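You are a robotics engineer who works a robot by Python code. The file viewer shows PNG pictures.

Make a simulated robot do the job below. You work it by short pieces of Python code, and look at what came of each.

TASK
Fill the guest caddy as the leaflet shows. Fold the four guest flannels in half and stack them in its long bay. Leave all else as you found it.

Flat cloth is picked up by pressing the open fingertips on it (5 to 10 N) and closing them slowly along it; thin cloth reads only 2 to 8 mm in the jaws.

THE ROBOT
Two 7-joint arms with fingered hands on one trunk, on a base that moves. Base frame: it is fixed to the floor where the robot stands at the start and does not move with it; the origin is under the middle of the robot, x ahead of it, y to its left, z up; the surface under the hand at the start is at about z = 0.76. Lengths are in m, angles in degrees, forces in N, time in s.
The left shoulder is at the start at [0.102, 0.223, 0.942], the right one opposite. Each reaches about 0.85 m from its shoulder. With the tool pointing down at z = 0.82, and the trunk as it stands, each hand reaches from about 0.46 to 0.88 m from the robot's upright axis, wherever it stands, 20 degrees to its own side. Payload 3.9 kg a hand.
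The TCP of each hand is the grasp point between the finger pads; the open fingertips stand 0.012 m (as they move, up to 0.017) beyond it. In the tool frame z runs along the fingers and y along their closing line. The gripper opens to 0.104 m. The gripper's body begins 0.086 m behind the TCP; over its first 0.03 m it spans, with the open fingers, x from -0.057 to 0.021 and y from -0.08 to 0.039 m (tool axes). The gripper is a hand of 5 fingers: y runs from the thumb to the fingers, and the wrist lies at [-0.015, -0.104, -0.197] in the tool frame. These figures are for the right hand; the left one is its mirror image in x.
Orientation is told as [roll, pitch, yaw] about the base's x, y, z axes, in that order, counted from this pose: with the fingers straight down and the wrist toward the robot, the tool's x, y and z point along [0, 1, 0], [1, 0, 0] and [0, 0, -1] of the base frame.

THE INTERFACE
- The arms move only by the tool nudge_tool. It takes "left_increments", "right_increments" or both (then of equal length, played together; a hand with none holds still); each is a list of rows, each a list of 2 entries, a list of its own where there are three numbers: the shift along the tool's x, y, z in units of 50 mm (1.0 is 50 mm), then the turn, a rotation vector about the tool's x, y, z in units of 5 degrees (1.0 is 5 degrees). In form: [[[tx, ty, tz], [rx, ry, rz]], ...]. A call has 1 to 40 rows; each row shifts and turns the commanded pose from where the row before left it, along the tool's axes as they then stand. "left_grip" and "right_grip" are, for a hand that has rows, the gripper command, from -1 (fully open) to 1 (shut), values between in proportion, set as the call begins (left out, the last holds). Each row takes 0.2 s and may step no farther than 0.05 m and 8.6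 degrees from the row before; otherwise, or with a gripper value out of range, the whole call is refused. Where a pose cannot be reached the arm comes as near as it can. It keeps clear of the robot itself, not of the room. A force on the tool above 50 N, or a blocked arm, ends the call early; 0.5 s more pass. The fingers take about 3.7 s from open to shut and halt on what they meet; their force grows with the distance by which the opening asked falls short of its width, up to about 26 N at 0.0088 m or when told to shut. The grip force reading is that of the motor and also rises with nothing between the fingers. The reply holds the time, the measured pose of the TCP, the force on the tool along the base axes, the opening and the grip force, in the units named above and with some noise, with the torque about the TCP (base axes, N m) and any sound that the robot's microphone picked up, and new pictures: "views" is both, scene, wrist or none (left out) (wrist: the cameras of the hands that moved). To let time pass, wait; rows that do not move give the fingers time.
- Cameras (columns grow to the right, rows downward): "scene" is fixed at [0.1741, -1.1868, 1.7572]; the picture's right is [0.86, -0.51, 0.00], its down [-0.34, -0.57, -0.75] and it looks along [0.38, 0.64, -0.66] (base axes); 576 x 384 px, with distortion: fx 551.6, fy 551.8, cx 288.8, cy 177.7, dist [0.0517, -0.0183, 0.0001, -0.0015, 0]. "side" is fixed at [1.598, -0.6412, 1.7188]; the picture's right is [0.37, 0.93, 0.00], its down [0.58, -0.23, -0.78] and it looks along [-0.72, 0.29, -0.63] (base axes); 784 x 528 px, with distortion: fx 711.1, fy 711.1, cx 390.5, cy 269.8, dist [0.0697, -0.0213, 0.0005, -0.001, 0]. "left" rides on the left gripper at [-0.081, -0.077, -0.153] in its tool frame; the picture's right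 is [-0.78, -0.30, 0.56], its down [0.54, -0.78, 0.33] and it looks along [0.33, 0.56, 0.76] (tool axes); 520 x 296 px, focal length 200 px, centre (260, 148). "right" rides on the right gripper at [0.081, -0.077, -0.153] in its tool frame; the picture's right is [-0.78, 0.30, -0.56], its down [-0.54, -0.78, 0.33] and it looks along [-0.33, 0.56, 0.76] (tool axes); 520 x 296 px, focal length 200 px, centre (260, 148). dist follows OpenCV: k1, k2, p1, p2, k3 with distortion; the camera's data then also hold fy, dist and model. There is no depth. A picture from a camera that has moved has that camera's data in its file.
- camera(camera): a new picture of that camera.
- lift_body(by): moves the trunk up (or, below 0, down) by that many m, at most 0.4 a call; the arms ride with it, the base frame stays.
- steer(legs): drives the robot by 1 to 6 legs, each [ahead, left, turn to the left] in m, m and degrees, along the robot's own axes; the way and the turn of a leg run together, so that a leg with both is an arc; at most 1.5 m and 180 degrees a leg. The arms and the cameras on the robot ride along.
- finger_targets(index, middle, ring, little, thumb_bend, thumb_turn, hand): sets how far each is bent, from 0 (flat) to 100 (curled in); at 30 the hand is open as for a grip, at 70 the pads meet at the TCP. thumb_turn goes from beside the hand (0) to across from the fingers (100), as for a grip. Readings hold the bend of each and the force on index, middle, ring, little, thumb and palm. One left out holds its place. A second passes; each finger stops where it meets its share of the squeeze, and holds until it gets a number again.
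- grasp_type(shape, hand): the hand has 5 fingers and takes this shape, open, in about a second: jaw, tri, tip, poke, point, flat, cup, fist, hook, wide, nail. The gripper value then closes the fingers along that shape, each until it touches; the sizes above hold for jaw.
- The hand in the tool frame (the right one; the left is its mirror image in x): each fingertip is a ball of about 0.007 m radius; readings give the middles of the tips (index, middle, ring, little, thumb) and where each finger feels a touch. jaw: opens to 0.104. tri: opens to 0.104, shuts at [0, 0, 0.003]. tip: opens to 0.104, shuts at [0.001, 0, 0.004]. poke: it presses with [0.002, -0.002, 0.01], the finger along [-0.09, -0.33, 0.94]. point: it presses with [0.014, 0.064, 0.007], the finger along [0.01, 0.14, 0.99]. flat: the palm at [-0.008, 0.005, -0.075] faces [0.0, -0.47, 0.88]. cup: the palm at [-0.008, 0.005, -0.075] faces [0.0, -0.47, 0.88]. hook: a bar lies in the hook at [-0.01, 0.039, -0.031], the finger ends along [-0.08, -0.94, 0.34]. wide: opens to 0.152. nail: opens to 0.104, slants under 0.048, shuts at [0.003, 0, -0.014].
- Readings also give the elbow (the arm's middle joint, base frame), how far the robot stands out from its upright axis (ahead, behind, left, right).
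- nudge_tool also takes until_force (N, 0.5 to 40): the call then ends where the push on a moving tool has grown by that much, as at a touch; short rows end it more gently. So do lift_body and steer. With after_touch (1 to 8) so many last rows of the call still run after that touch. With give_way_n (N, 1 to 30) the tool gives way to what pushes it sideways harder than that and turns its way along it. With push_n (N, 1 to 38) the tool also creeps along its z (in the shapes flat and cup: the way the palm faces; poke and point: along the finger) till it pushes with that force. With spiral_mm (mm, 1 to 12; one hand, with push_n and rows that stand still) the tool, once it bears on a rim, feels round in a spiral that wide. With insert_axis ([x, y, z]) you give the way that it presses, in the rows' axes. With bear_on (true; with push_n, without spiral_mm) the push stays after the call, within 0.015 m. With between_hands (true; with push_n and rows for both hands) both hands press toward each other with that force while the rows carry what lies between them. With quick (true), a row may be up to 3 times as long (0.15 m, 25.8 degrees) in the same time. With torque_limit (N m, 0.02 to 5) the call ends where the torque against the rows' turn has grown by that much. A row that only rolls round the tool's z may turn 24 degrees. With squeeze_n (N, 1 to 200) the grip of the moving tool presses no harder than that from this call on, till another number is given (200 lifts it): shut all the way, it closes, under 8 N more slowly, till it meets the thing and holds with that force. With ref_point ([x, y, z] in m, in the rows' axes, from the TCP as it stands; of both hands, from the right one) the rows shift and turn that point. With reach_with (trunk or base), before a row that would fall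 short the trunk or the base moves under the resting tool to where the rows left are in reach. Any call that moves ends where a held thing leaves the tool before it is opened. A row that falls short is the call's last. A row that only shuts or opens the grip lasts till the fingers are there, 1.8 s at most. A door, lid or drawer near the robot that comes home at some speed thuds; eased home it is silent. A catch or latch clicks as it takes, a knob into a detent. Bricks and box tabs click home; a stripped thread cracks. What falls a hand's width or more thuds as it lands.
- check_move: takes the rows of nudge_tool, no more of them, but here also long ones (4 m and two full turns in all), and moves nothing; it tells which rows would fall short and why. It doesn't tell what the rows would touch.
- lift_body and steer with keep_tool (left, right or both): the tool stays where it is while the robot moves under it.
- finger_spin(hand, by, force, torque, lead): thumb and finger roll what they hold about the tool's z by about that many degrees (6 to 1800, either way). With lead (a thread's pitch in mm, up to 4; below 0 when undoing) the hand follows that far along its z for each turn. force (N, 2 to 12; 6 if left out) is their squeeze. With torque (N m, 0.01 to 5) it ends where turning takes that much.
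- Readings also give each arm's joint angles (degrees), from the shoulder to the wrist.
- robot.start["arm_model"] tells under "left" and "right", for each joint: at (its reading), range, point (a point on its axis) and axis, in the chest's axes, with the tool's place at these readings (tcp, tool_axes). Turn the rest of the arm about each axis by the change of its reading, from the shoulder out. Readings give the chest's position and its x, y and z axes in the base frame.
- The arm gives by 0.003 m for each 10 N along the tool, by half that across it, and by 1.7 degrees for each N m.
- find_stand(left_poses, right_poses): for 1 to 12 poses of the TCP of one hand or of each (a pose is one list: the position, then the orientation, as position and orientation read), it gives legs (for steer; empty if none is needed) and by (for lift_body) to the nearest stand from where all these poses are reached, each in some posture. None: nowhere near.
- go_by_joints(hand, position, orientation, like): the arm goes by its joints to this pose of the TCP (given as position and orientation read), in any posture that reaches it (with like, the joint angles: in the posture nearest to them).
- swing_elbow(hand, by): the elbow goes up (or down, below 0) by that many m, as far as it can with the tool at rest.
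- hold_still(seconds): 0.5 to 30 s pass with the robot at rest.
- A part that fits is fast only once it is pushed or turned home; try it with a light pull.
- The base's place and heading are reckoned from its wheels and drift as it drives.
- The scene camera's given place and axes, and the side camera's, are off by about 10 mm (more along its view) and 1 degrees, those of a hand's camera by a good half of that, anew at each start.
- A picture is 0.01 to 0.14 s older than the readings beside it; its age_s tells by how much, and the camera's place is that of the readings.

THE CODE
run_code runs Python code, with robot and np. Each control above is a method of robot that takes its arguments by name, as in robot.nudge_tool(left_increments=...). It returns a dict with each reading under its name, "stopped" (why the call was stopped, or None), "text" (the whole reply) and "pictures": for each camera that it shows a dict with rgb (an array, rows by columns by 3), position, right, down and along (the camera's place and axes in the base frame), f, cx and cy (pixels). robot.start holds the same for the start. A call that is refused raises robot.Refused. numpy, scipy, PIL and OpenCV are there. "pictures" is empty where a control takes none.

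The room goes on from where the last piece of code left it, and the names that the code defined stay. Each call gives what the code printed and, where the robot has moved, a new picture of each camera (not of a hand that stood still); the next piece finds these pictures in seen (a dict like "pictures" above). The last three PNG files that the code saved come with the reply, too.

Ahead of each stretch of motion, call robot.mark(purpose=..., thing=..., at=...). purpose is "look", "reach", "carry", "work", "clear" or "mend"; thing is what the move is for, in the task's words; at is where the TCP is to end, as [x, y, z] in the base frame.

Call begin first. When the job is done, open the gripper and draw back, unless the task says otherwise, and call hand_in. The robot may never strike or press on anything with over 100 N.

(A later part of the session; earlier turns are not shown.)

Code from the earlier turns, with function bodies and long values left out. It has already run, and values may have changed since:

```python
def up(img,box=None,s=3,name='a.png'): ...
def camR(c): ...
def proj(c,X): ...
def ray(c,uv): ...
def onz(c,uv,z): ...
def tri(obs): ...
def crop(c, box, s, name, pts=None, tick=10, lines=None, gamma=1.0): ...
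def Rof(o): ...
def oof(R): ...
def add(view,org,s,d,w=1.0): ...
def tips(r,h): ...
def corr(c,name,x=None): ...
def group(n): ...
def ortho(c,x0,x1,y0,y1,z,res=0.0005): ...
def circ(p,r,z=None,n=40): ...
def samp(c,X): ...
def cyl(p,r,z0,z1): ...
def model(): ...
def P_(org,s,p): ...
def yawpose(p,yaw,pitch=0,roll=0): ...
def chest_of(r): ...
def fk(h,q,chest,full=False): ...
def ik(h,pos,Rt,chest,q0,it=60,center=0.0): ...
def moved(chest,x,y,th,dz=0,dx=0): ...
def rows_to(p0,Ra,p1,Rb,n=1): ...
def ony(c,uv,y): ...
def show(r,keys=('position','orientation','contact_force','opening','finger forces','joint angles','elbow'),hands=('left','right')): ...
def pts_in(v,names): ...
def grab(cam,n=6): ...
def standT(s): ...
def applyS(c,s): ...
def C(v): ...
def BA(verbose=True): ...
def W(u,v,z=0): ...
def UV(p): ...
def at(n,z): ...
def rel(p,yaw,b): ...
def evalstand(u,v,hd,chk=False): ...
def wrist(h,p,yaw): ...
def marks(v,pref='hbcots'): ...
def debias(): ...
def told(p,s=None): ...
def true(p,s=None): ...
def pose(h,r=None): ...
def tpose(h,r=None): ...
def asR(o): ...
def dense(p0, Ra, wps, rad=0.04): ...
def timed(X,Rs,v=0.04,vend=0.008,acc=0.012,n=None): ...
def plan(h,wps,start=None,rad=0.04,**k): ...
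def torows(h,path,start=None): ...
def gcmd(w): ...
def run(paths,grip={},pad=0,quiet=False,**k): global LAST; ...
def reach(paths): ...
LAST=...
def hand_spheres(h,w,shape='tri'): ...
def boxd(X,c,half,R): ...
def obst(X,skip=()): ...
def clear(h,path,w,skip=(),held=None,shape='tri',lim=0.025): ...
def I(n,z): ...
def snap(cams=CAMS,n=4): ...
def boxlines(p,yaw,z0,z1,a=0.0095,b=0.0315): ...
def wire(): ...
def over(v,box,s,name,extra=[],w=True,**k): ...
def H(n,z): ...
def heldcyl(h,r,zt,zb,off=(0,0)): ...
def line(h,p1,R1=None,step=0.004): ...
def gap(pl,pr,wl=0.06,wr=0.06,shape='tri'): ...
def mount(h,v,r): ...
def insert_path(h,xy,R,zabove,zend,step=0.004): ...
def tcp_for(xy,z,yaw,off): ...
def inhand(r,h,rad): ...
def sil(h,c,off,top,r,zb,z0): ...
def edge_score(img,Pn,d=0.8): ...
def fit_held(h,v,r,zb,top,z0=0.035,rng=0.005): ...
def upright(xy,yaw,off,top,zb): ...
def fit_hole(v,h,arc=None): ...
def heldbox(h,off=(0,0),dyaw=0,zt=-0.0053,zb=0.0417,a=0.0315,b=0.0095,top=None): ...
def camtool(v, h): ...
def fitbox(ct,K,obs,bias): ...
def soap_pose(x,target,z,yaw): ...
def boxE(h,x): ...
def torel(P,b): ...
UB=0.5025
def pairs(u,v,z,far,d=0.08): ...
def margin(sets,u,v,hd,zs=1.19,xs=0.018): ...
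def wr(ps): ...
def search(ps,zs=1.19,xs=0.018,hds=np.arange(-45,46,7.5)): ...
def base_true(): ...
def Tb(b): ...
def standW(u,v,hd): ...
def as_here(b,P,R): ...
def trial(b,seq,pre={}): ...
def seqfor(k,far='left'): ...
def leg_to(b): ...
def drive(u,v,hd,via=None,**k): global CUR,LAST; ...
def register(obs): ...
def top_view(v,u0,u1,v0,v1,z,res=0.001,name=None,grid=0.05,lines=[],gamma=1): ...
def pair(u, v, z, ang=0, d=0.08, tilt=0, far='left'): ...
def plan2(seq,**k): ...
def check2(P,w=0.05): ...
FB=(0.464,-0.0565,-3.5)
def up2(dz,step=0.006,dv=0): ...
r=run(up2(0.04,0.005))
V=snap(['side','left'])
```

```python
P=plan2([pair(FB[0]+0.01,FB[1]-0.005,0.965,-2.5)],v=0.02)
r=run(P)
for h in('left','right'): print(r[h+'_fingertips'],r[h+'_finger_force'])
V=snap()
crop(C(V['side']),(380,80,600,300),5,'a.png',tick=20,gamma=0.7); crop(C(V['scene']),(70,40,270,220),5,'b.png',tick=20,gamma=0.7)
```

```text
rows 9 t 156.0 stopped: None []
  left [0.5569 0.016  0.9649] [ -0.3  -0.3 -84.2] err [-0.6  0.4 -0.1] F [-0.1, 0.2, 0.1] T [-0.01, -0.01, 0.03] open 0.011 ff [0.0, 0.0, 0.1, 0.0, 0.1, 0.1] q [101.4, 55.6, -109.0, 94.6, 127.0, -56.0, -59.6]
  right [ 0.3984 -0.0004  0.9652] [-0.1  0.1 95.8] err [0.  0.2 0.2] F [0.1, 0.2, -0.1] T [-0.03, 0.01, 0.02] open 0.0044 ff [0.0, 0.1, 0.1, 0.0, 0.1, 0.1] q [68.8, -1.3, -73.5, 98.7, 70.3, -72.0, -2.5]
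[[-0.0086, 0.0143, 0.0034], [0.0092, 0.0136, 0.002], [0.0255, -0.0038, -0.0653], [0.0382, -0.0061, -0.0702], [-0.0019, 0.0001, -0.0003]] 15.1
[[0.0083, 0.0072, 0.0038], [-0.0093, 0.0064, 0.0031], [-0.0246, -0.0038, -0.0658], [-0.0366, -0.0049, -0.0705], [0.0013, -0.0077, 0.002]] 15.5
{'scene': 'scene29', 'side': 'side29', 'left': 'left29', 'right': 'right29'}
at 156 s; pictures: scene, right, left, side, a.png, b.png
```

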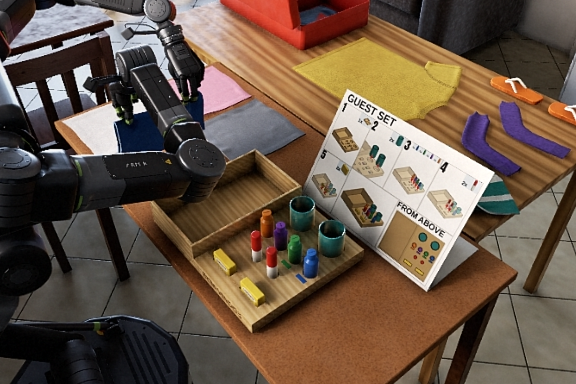

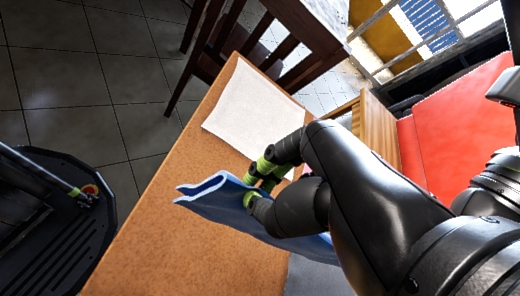

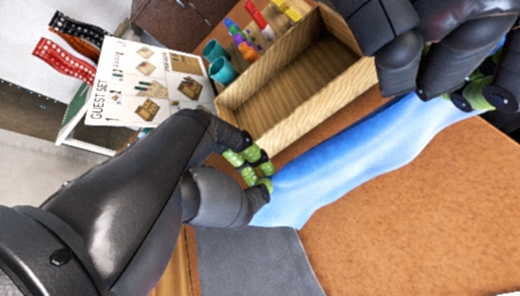

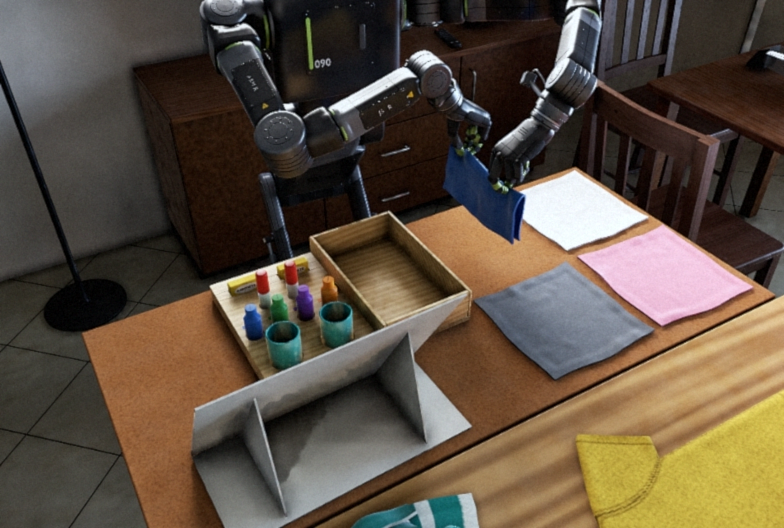

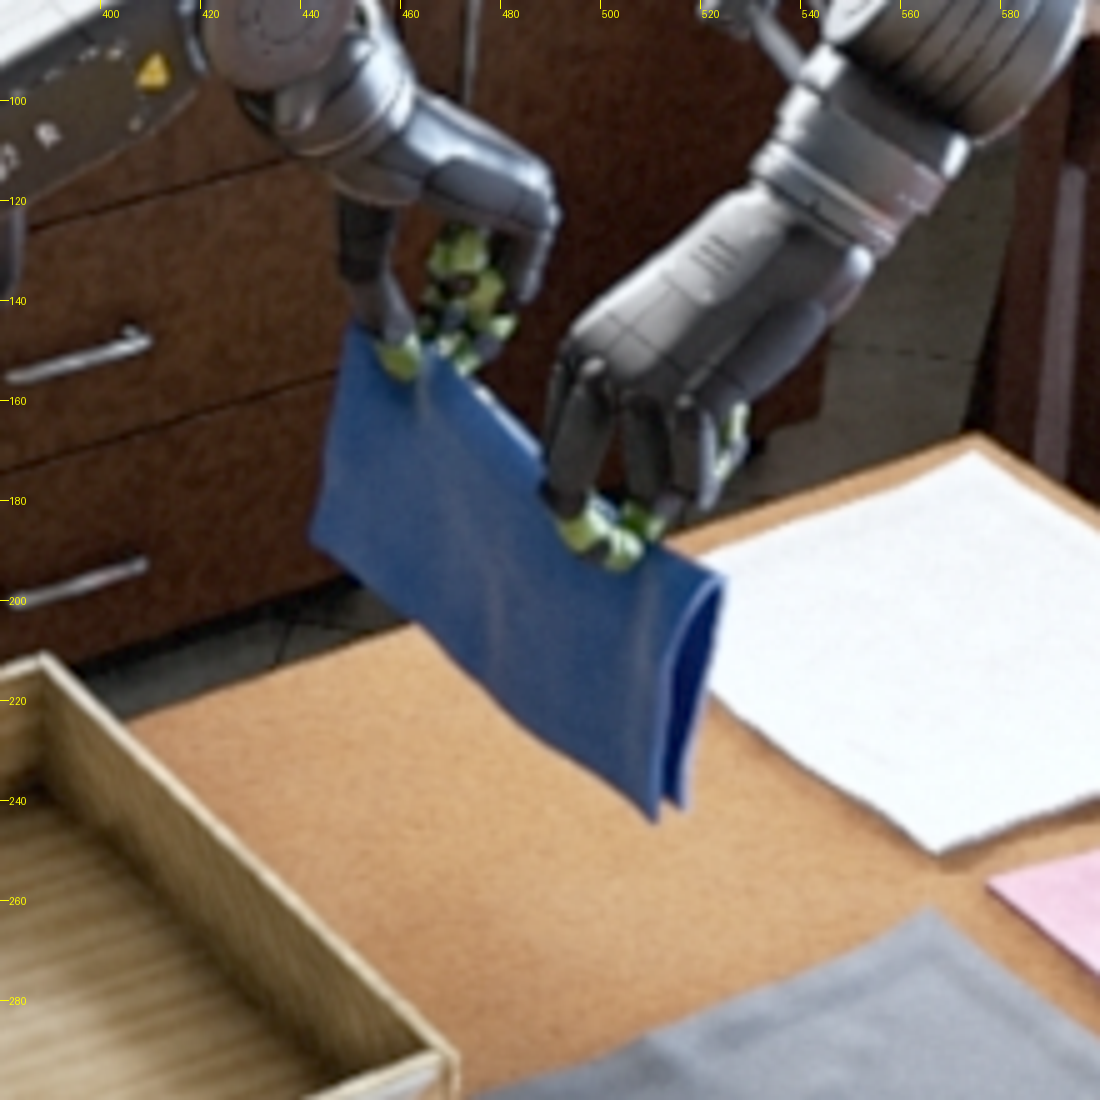

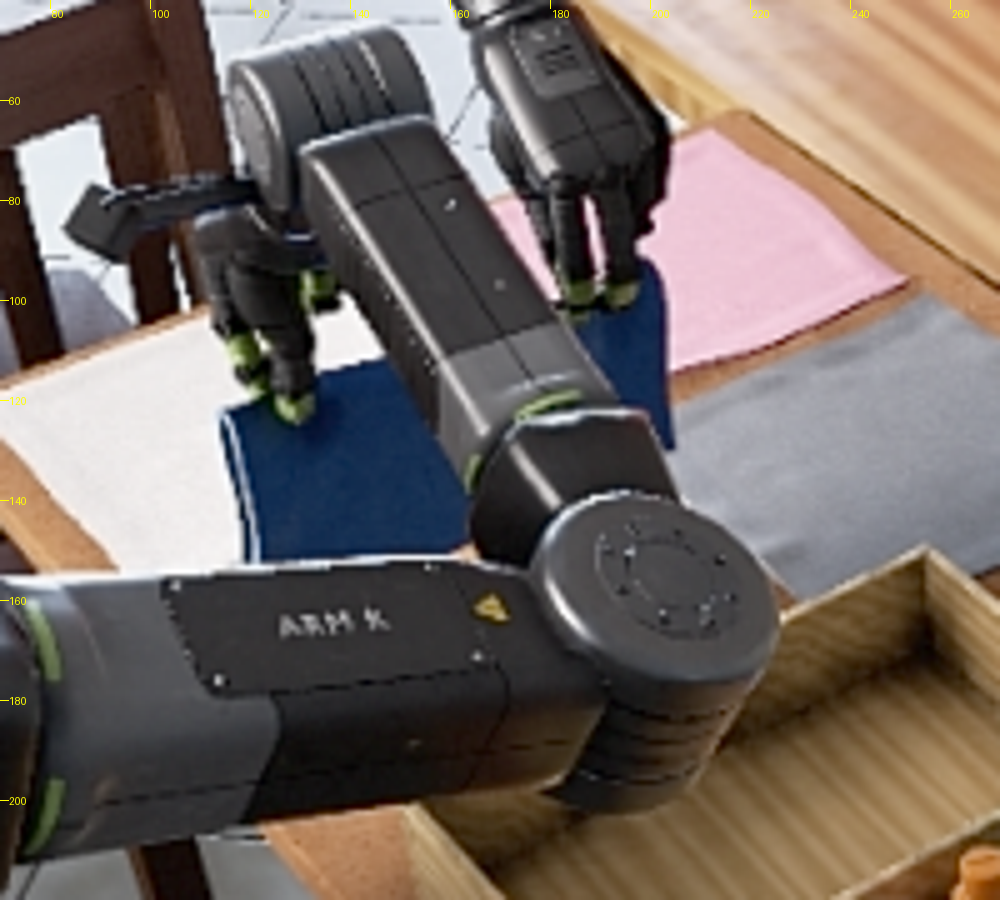

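```python
sd,sc,rt=C(V['side']),C(V['scene']),C(V['right'])
print('far bottom',UV(tri([(sd,(511,244.8)),(sc,(205,129.6))])),'near bottom',UV(tri([(sd,(442,188)),(rt,(172,201.5))])))
print('far top',UV(tri([(sd,(525,195.6)),(sc,(200,91.6))])),'near top',UV(tri([(sd,(450.5,144.4)),(sc,(114.4,122.6)),(rt,(225,172))])))
for h in('left','right'): print(h,UV(tpose(h)[0]))
print('bay floor',[UV(onz(C('left1'),P_((230,40),4.8,p),z)) for z in(0.767,0.772) for p in[(822,320),(1037,1000)]])
print('bay floor tri',UV(tri([(C('scene1'),P_((40,50),5,(1078,600))),(C('right1'),P_((90,0),5,(104,386)))])))
print('elbows',UV(true(LAST['right_elbow'])),UV(true(LAST['left_elbow'])))
```

```text
far bottom [ 0.5943 -0.0722  0.8489] near bottom [ 0.3434 -0.0759  0.8516]
far top [ 0.6007 -0.0588  0.9652] near top [ 0.3559 -0.0631  0.9706]
left [ 0.5534 -0.0646  0.9649]
right [ 0.3941 -0.0579  0.9652]
bay floor [array([ 0.6553, -0.402 ,  0.767 ]), array([ 0.3535, -0.2301,  0.767 ]), array([ 0.6532, -0.4002,  0.772 ]), array([ 0.3539, -0.2297,  0.772 ])]
bay floor tri [ 0.6524 -0.2251  0.7717]
elbows [ 0.3588 -0.4497  1.072 ] [0.3502 0.2369 1.221 ]
at 156 s; pictures: none, as the robot has not moved
```

```python
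def pinch_off():
    o={}
    for h in('left','right'):
        T=np.array(LAST[h+'_fingertips']); o[h]=(T[:2,1].mean()+T[4,1])/2
    return o
def ppair(u,v,z,o,ang=0,d=0.08,tilt=0,rad=None):
    s=pair(u,v,z,ang,d,tilt); s={h:(s[h][0]-s[h][1]@np.array([0,o[h],0]),s[h][1]) for h in s}
    if rad is not None: s['rad']=(rad,)
    return s
o=pinch_off(); print(o)
UC=UB+0.002
Pc=plan2([ppair(UC,-0.372,0.972,o,rad=0.02),ppair(UC,-0.38,0.90,o)],v=0.025,acc=0.006,vend=0.006)
check2(Pc,0.005)
lay=[ppair(UC,-0.382,0.891,o),ppair(UC,-0.366,0.880,o),ppair(UC,-0.33,0.845,o),ppair(UC,-0.288,0.799,o)]
PP={h:Pc[h]+[s[h] for s in lay] for h in Pc}; reach(PP)
for h in PP: clear(h,[s[h] for s in lay],0.03)
```

```text
{'left': np.float64(0.007025), 'right': np.float64(-0.0004499999999999999)}
left clear {} of 19
right clear {} of 19
hand gap 0.052 0
n 19 ['every row is in reach']
n 23 ['every row is in reach']
left clear {'table': (21, 3), 'wallL': (7, 3), 'wallF': (20, 3)} of 4
right clear {'table': (21, 3), 'wallL': (12, 3)} of 4
at 158 s; pictures: scene, side
```

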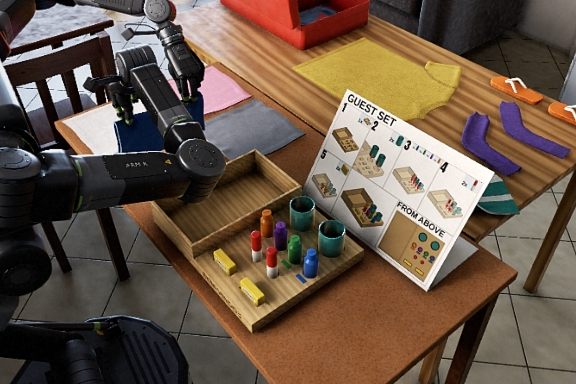

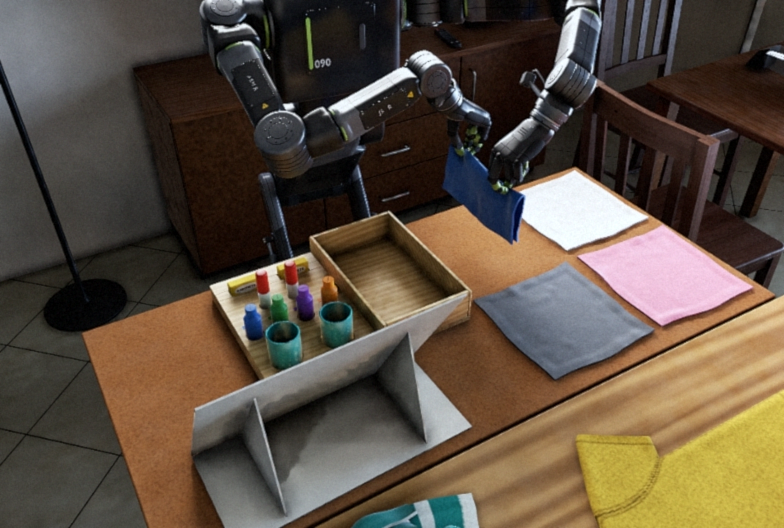

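```python
Pc=plan2([ppair(UC,-0.362,0.972,o,rad=0.025),ppair(UC,-0.379,0.90,o)],v=0.025,acc=0.005,vend=0.005)
robot.mark(purpose='carry',thing='blue flannel',at=list(lay[-1]['left'][0]))
run(Pc)
print('elbows',UV(true(LAST['right_elbow'])),UV(true(LAST['left_elbow'])))
V=snap()
crop(C(V['side']),(280,150,500,350),5,'a.png',tick=20,gamma=0.7); crop(C(V['right']),(60,100,360,296),4,'b.png',tick=20,gamma=0.7)
```

```text
rows 19 t 163.0 stopped: None []
  left [ 0.6325 -0.2839  0.8984] [  0.1   0.1 -82. ] err [ 0.4 -0.2 -1.6] F [-0.2, 0.0, 0.2] T [0.01, -0.01, 0.03] open 0.011 ff [0.0, 0.1, 0.1, 0.0, 0.0, 0.0] q [90.9, 6.4, -109.2, 61.4, 124.2, -42.1, -42.8]
  right [ 0.4748 -0.3133  0.8978] [ 0.2 -0.1 98.2] err [ 0.1 -0.  -2.2] F [0.1, 0.0, -0.1] T [0.0, 0.01, 0.01] open 0.0044 ff [0.1, 0.0, 0.0, 0.0, 0.1, 0.0] q [54.6, 46.5, -60.3, 108.9, 93.2, -72.1, -46.1]
elbows [ 0.2167 -0.6854  1.059 ] [ 0.4435 -0.0205  1.184 ]
{'scene': 'scene30', 'side': 'side30', 'left': 'left30', 'right': 'right30'}
at 163 s; pictures: scene, right, left, side, a.png, b.png
```

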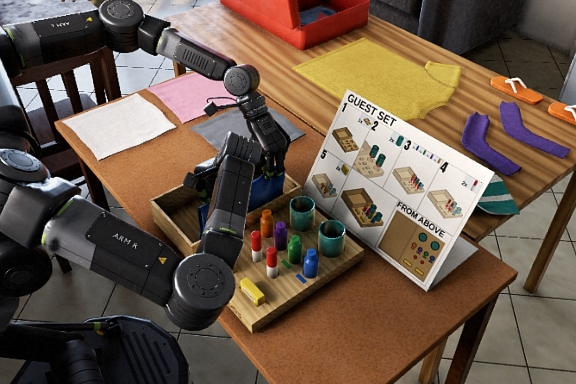

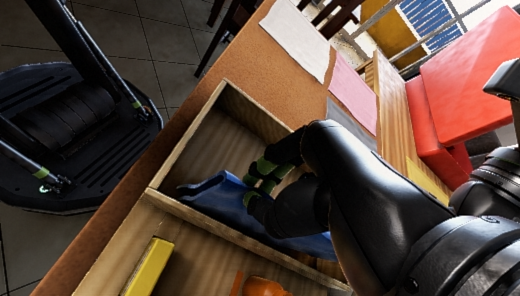

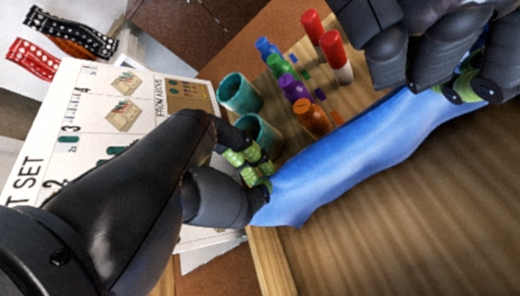

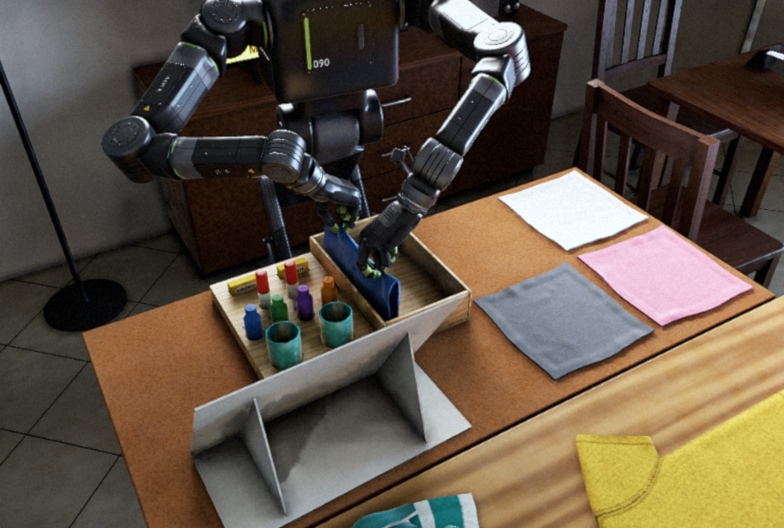

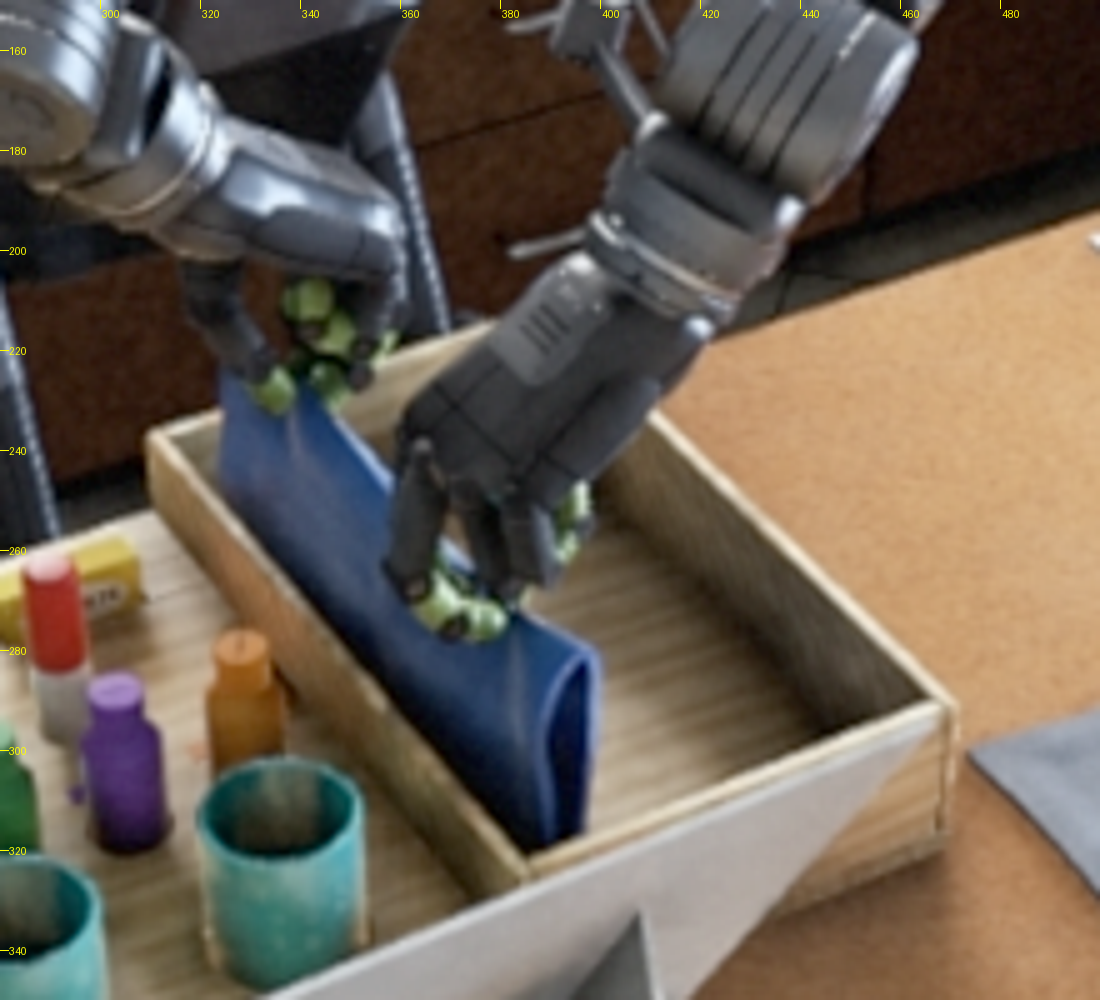

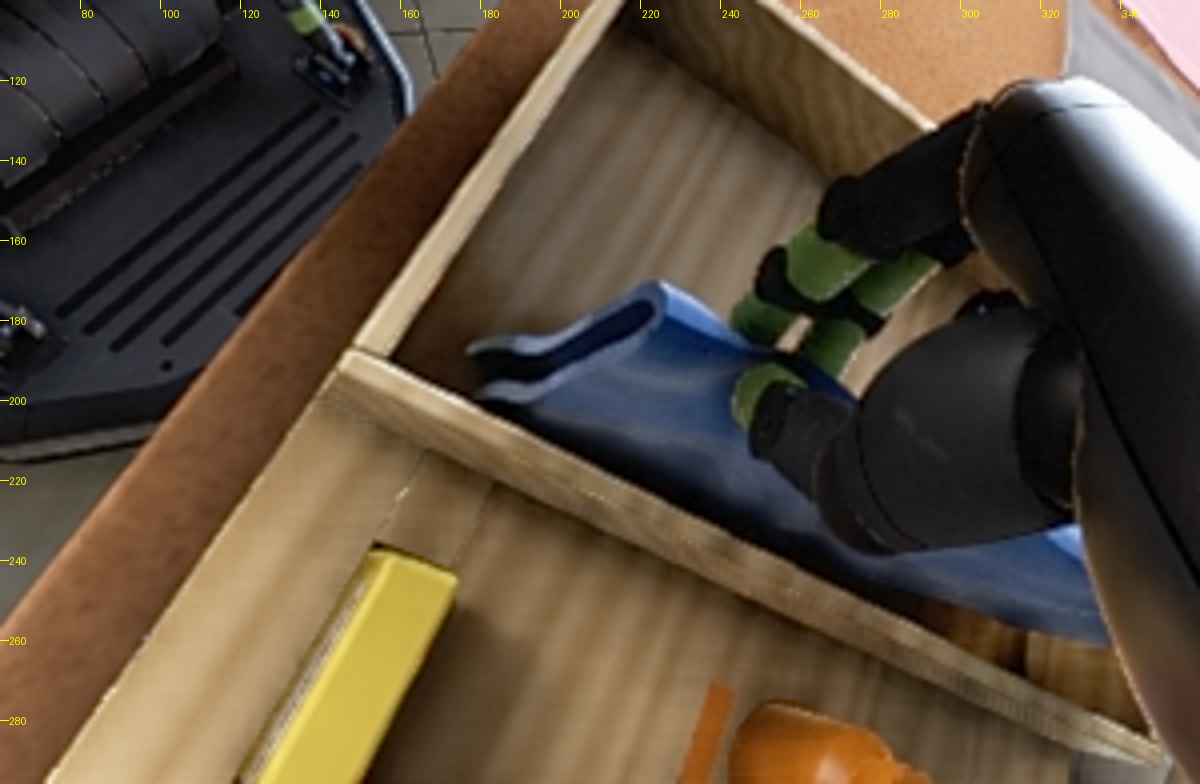

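```python
P=plan2(lay,v=0.012,rad=0.01)
print(len(P['left']))
check2(P,0.0)
for h in ['left','right']:
    print(h,np.round(UV(tpose(h)[0]),4), tpose(h)[0][2])
print(LAST['text'][:1800])
```

```text
12
left clear {'wallL': (12, 11), 'wallF': (20, 10)} of 12
right clear {'wallL': (21, 11)} of 12
hand gap 0.056 1
n 12 ['every row is in reach']
left [ 0.5849 -0.3722  0.8984] 0.8984
right [ 0.4246 -0.3786  0.8978] 0.8978
clock: 163.0
left_position: [0.6303, -0.2842, 0.8984]
left_orientation: [0.1, 0.1, -81.9]
left_contact_force: [-0.2, 0.0, 0.2]
left_torque: [0.01, -0.01, 0.03]
left_opening: 0.011
left_finger_force: 14.6
left_shape: tri
left_bend: [65.0, 67.0, 100.0, 100.0, 74.0, 100.0]
left_finger forces: [0.0, 0.1, 0.1, 0.0, 0.0, 0.0]
left_fingertips: [[-0.0086, 0.0143, 0.0034], [0.0092, 0.0136, 0.002], [0.0255, -0.0038, -0.0653], [0.0382, -0.0061, -0.0702], [-0.0019, 0.0001, -0.0003]]
left_joint angles: [90.9, 6.4, -109.2, 61.4, 124.2, -42.1, -42.8]
left_elbow: [0.439, 0.043, 1.184]
right_position: [0.4727, -0.314, 0.8978]
right_orientation: [0.2, -0.1, 98.3]
right_contact_force: [0.1, 0.0, -0.1]
right_torque: [0.0, 0.01, 0.01]
right_opening: 0.0044
right_finger_force: 14.9
right_shape: tri
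right_bend: [69.0, 70.0, 100.0, 100.0, 67.0, 100.0]
right_finger forces: [0.1, 0.0, 0.0, 0.0, 0.1, 0.0]
right_fingertips: [[0.0083, 0.0072, 0.0038], [-0.0093, 0.0064, 0.0031], [-0.0246, -0.0038, -0.0658], [-0.0366, -0.0049, -0.0705], [0.0013, -0.0077, 0.002]]
right_joint angles: [54.6, 46.5, -60.3, 108.9, 93.2, -72.1, -46.1]
right_elbow: [0.312, -0.648, 1.059]
left joints allow a turn about the tool's z of: [30.0, -20.0]
right joints allow a turn about the tool's z of: [120.0, -150.0]
trunk travel left (down, up): [-0.308, 0.084]
robot x, y, heading: [0.0965, -0.1996, 0.1]
stands out: [0.6, 0.36, 0.32, 0.53]
chest position: [0.0753, -0.2014, 1.194]
chest axes: [[0.9996, 0.0058, -0.0283], [-0.0057, 1.0, 0.0011], [0.0283, -0.001, 0.9996]]
at 164 s; pictures: scene, side
```

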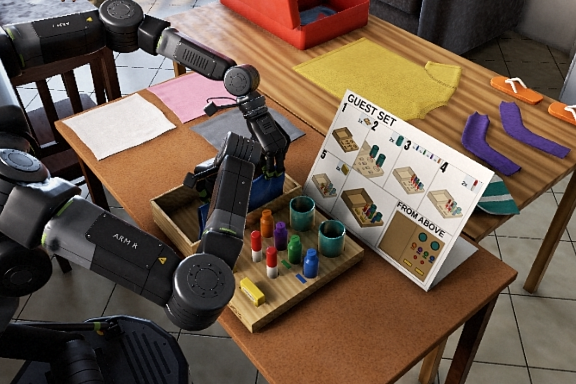

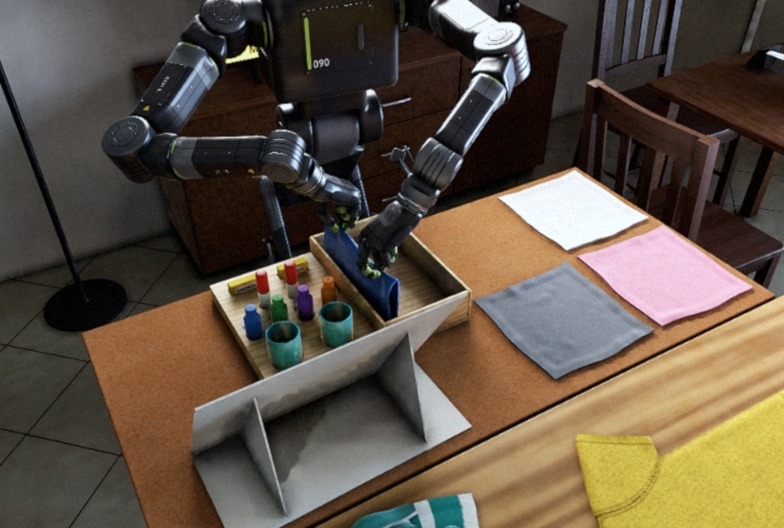

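```python
robot.mark(purpose="carry",thing="blue flannel",at=[float(x) for x in W(UC,-0.288,0.799)])
P=plan2(lay,v=0.010,rad=0.01)
r=run(P,views='wrist')
V=snap(['scene','side','left','right']); print(V)
```

```text
rows 14 t 168.4 stopped: None []
  left [ 0.619  -0.1941  0.7994] [  0.    0.1 -81.5] err [ 0.1 -0.5  0.4] F [-0.5, 0.2, 0.3] T [-0.02, -0.01, 0.02] open 0.011 ff [0.1, 0.0, 0.0, 0.0, 0.0, 0.0] q [80.9, 17.8, -109.8, 66.1, 121.5, -36.5, -52.6]
  right [ 0.4607 -0.2224  0.7994] [ 0.2 -0.1 98.2] err [-0.9  0.9  0.4] F [0.1, 0.4, 0.2] T [-0.04, -0.02, 0.01] open 0.0044 ff [0.0, 0.0, 0.0, 0.0, 0.1, 0.1] q [47.7, 32.4, -68.4, 101.0, 78.0, -63.1, -42.6]
{'scene': 'scene31', 'side': 'side31', 'left': 'left31', 'right': 'right31'}
{'scene': 'scene31', 'side': 'side31', 'left': 'left31', 'right': 'right31'}
at 168 s; pictures: scene, right, left, side
```

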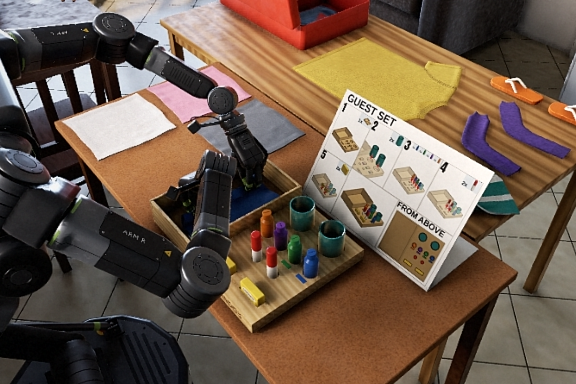

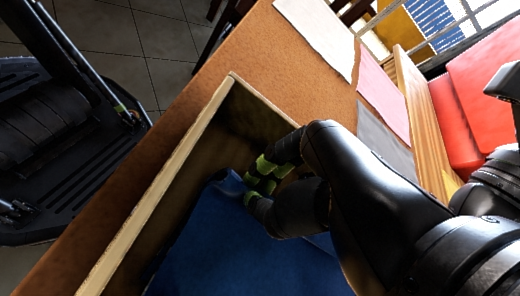

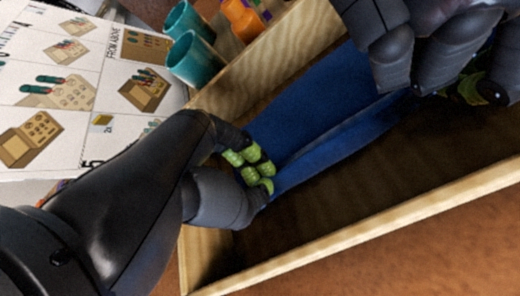

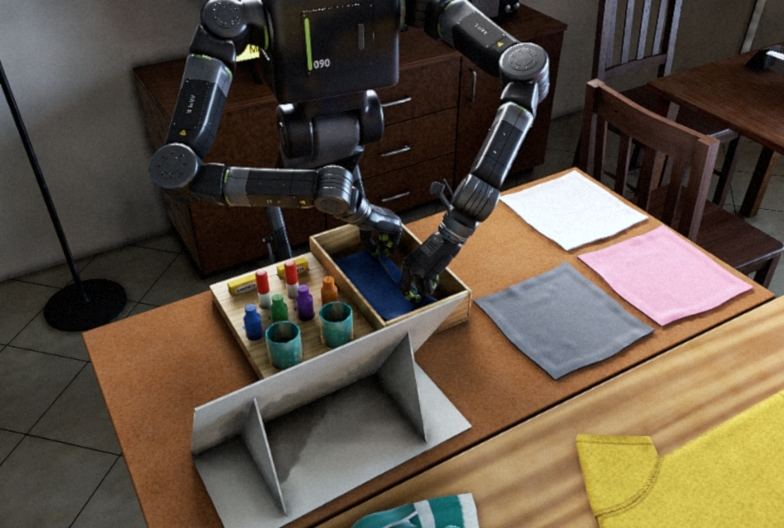

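```python
crop(C('side31'),(290,190,490,350),5,'a.png',gamma=0.6)
crop(C('left31'),(150,20,520,296),3,'b.png',gamma=0.55)
crop(C('right31'),(80,80,400,296),3,'c.png',gamma=0.55)
```

```text
at 168 s; pictures: a.png, b.png, c.png
```

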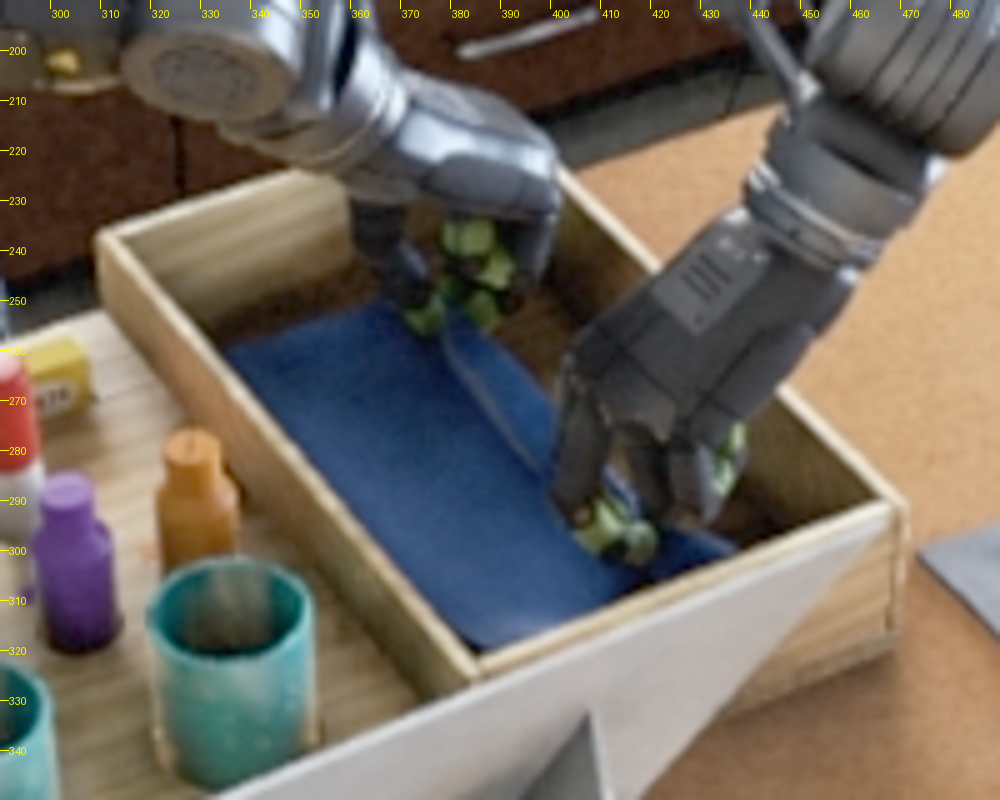

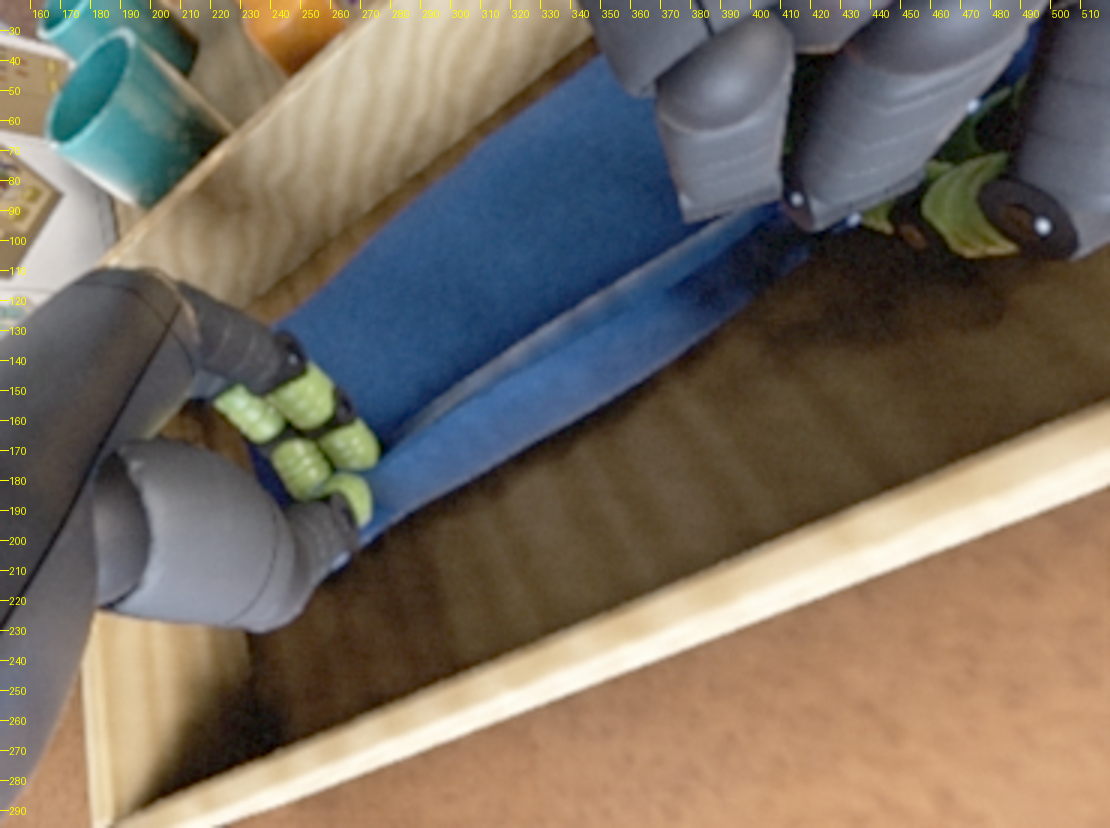

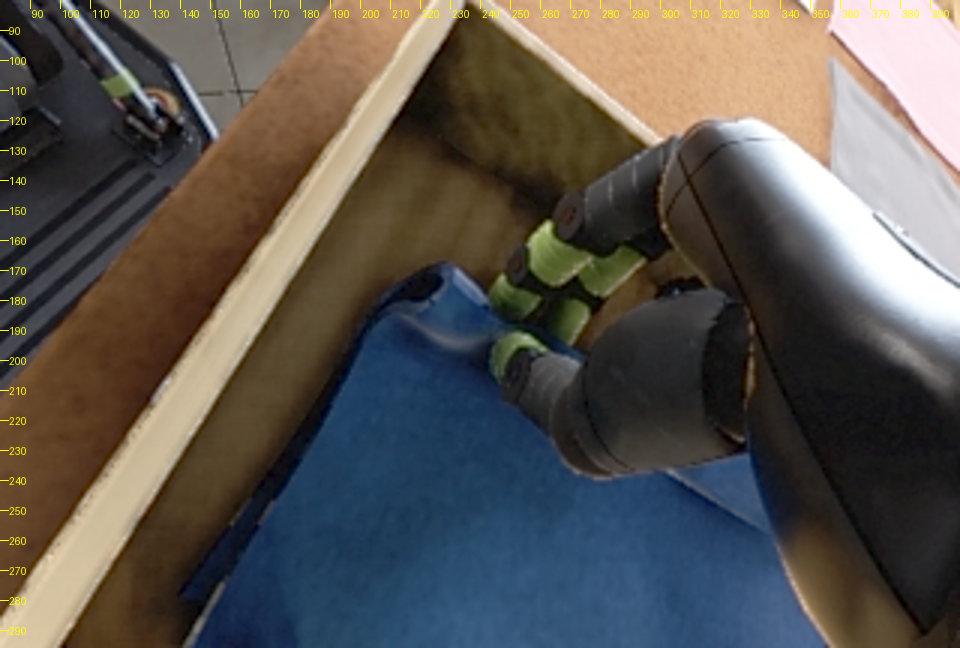

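```python
robot.mark(purpose="clear",thing="blue flannel",at=[float(x) for x in W(UC,-0.295,0.90)])
r=run({'left':[],'right':[]},grip={'left':0.028,'right':0.028},pad=5,views='wrist')
V=snap(['left','right']); print(V)
print(LAST['left_fingertips'],LAST['right_fingertips'])
```

```text
rows 5 t 170.1 stopped: None []
  left [ 0.6191 -0.1939  0.7994] [  0.    0.1 -81.5] err None F [-0.1, 0.2, 0.2] T [-0.02, -0.01, 0.02] open 0.03 ff [0.0, 0.0, 0.0, 0.1, 0.0, 0.0] q [80.9, 17.8, -109.8, 66.1, 121.5, -36.5, -52.6]
  right [ 0.4607 -0.2225  0.7994] [ 0.2 -0.1 98.2] err None F [-0.1, -0.3, 0.0] T [0.04, 0.0, 0.0] open 0.0278 ff [0.0, 0.1, 0.0, 0.0, 0.0, 0.1] q [47.7, 32.4, -68.4, 101.1, 78.0, -63.1, -42.6]
{'left': 'left32', 'right': 'right32'}
{'left': 'left32', 'right': 'right32'}
[[-0.0088, 0.0213, 0.004], [0.0085, 0.0203, 0.0038], [0.0251, -0.0071, -0.0549], [0.0355, -0.0075, -0.0629], [0.0006, -0.0222, 0.0026]] [[0.0092, 0.0206, 0.0047], [-0.0089, 0.0203, 0.0036], [-0.025, -0.0073, -0.0549], [-0.0361, -0.0082, -0.0618], [0.0002, -0.0217, 0.0034]]
at 170 s; pictures: scene, right, left, side
```

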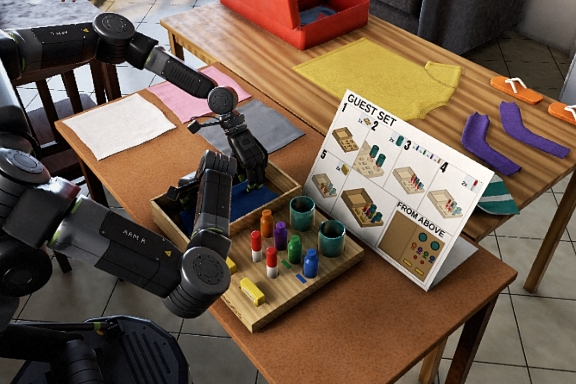

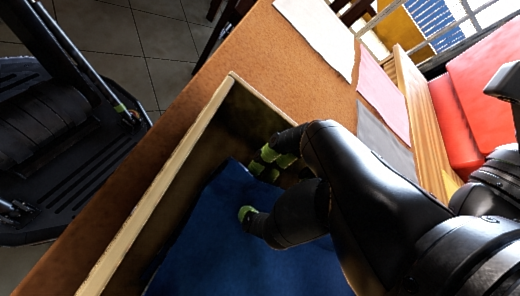

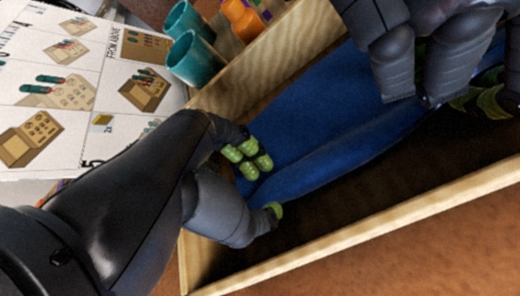

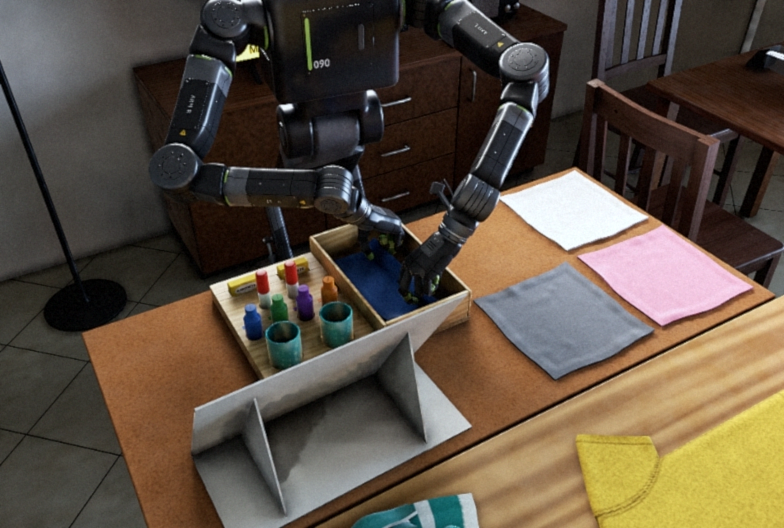

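```python
robot.mark(purpose="clear",thing="blue flannel",at=[float(x) for x in W(UC,-0.29,0.90)])
P=plan2([ppair(UC,-0.288,0.83,o),ppair(UC,-0.29,0.90,o)],v=0.02,acc=0.005,rad=0.02)
check2(P,0.03)
r=run(P)
V=snap(['scene','side','left','right']); print(V)
```

```text
left clear {'wallL': (8, 0), 'wallF': (21, 0)} of 7
right clear {'wallL': (14, 0)} of 7
hand gap 0.056 0
n 7 ['every row is in reach']
rows 7 t 171.9 stopped: None []
  left [ 0.6184 -0.1951  0.8999] [  0.    0.1 -81.5] err [-0.8  0.5 -0.1] F [-0.1, 0.0, -0.1] T [-0.01, -0.01, 0.02] open 0.03 ff [0.1, 0.0, 0.1, 0.0, 0.0, 0.1] q [93.3, 21.1, -110.8, 75.6, 123.1, -40.5, -44.2]
  right [ 0.4617 -0.226   0.9005] [-0.1  0.  98.5] err [-0.2 -0.8  0.5] F [0.2, 0.3, -0.1] T [-0.04, 0.05, 0.04] open 0.0278 ff [0.1, 0.1, 0.1, 0.0, 0.1, 0.1] q [56.4, 34.2, -63.6, 109.6, 84.0, -71.9, -33.6]
{'scene': 'scene33', 'side': 'side33', 'left': 'left33', 'right': 'right33'}
{'scene': 'scene33', 'side': 'side33', 'left': 'left33', 'right': 'right33'}
at 172 s; pictures: scene, right, left, side
```

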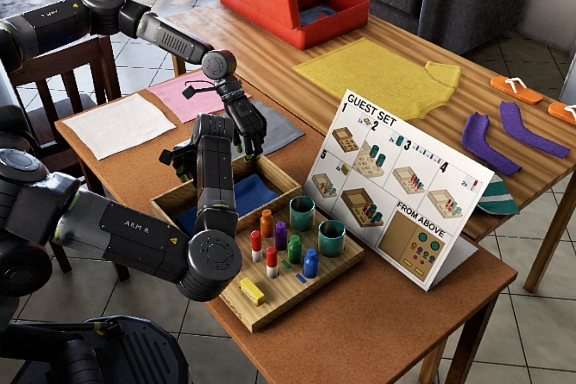

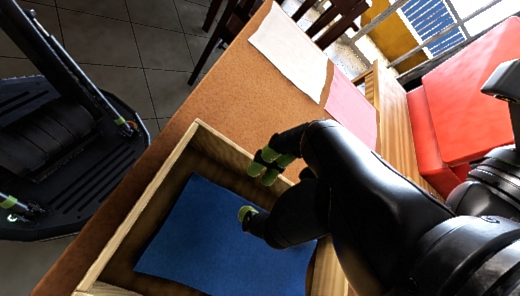

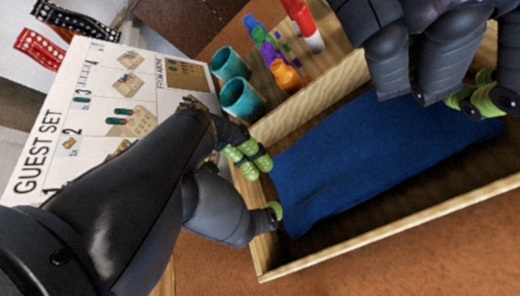

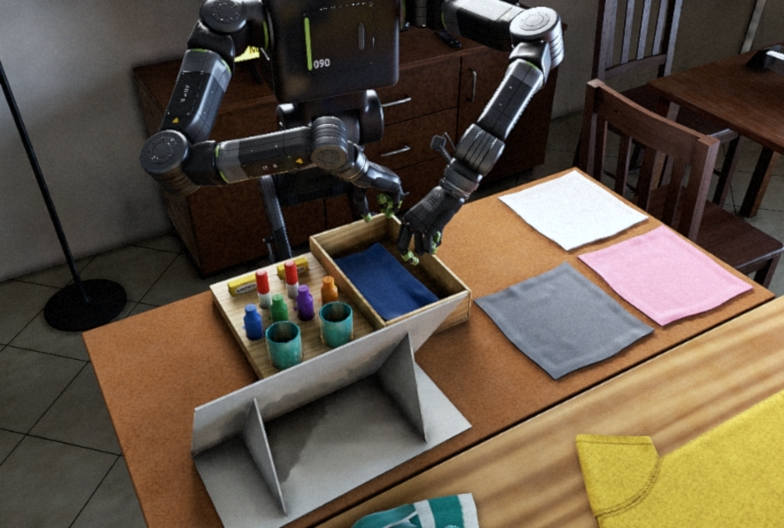

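```python
top_view('right33',0.32,0.69,-0.44,-0.19,0.778,0.0004,'a.png')
top_view('left33',0.32,0.69,-0.44,-0.19,0.778,0.0004,'b.png')
top_view('side33',0.32,0.69,-0.44,-0.19,0.778,0.0004,'c.png')
```

```text
at 172 s; pictures: a.png, b.png, c.png
```

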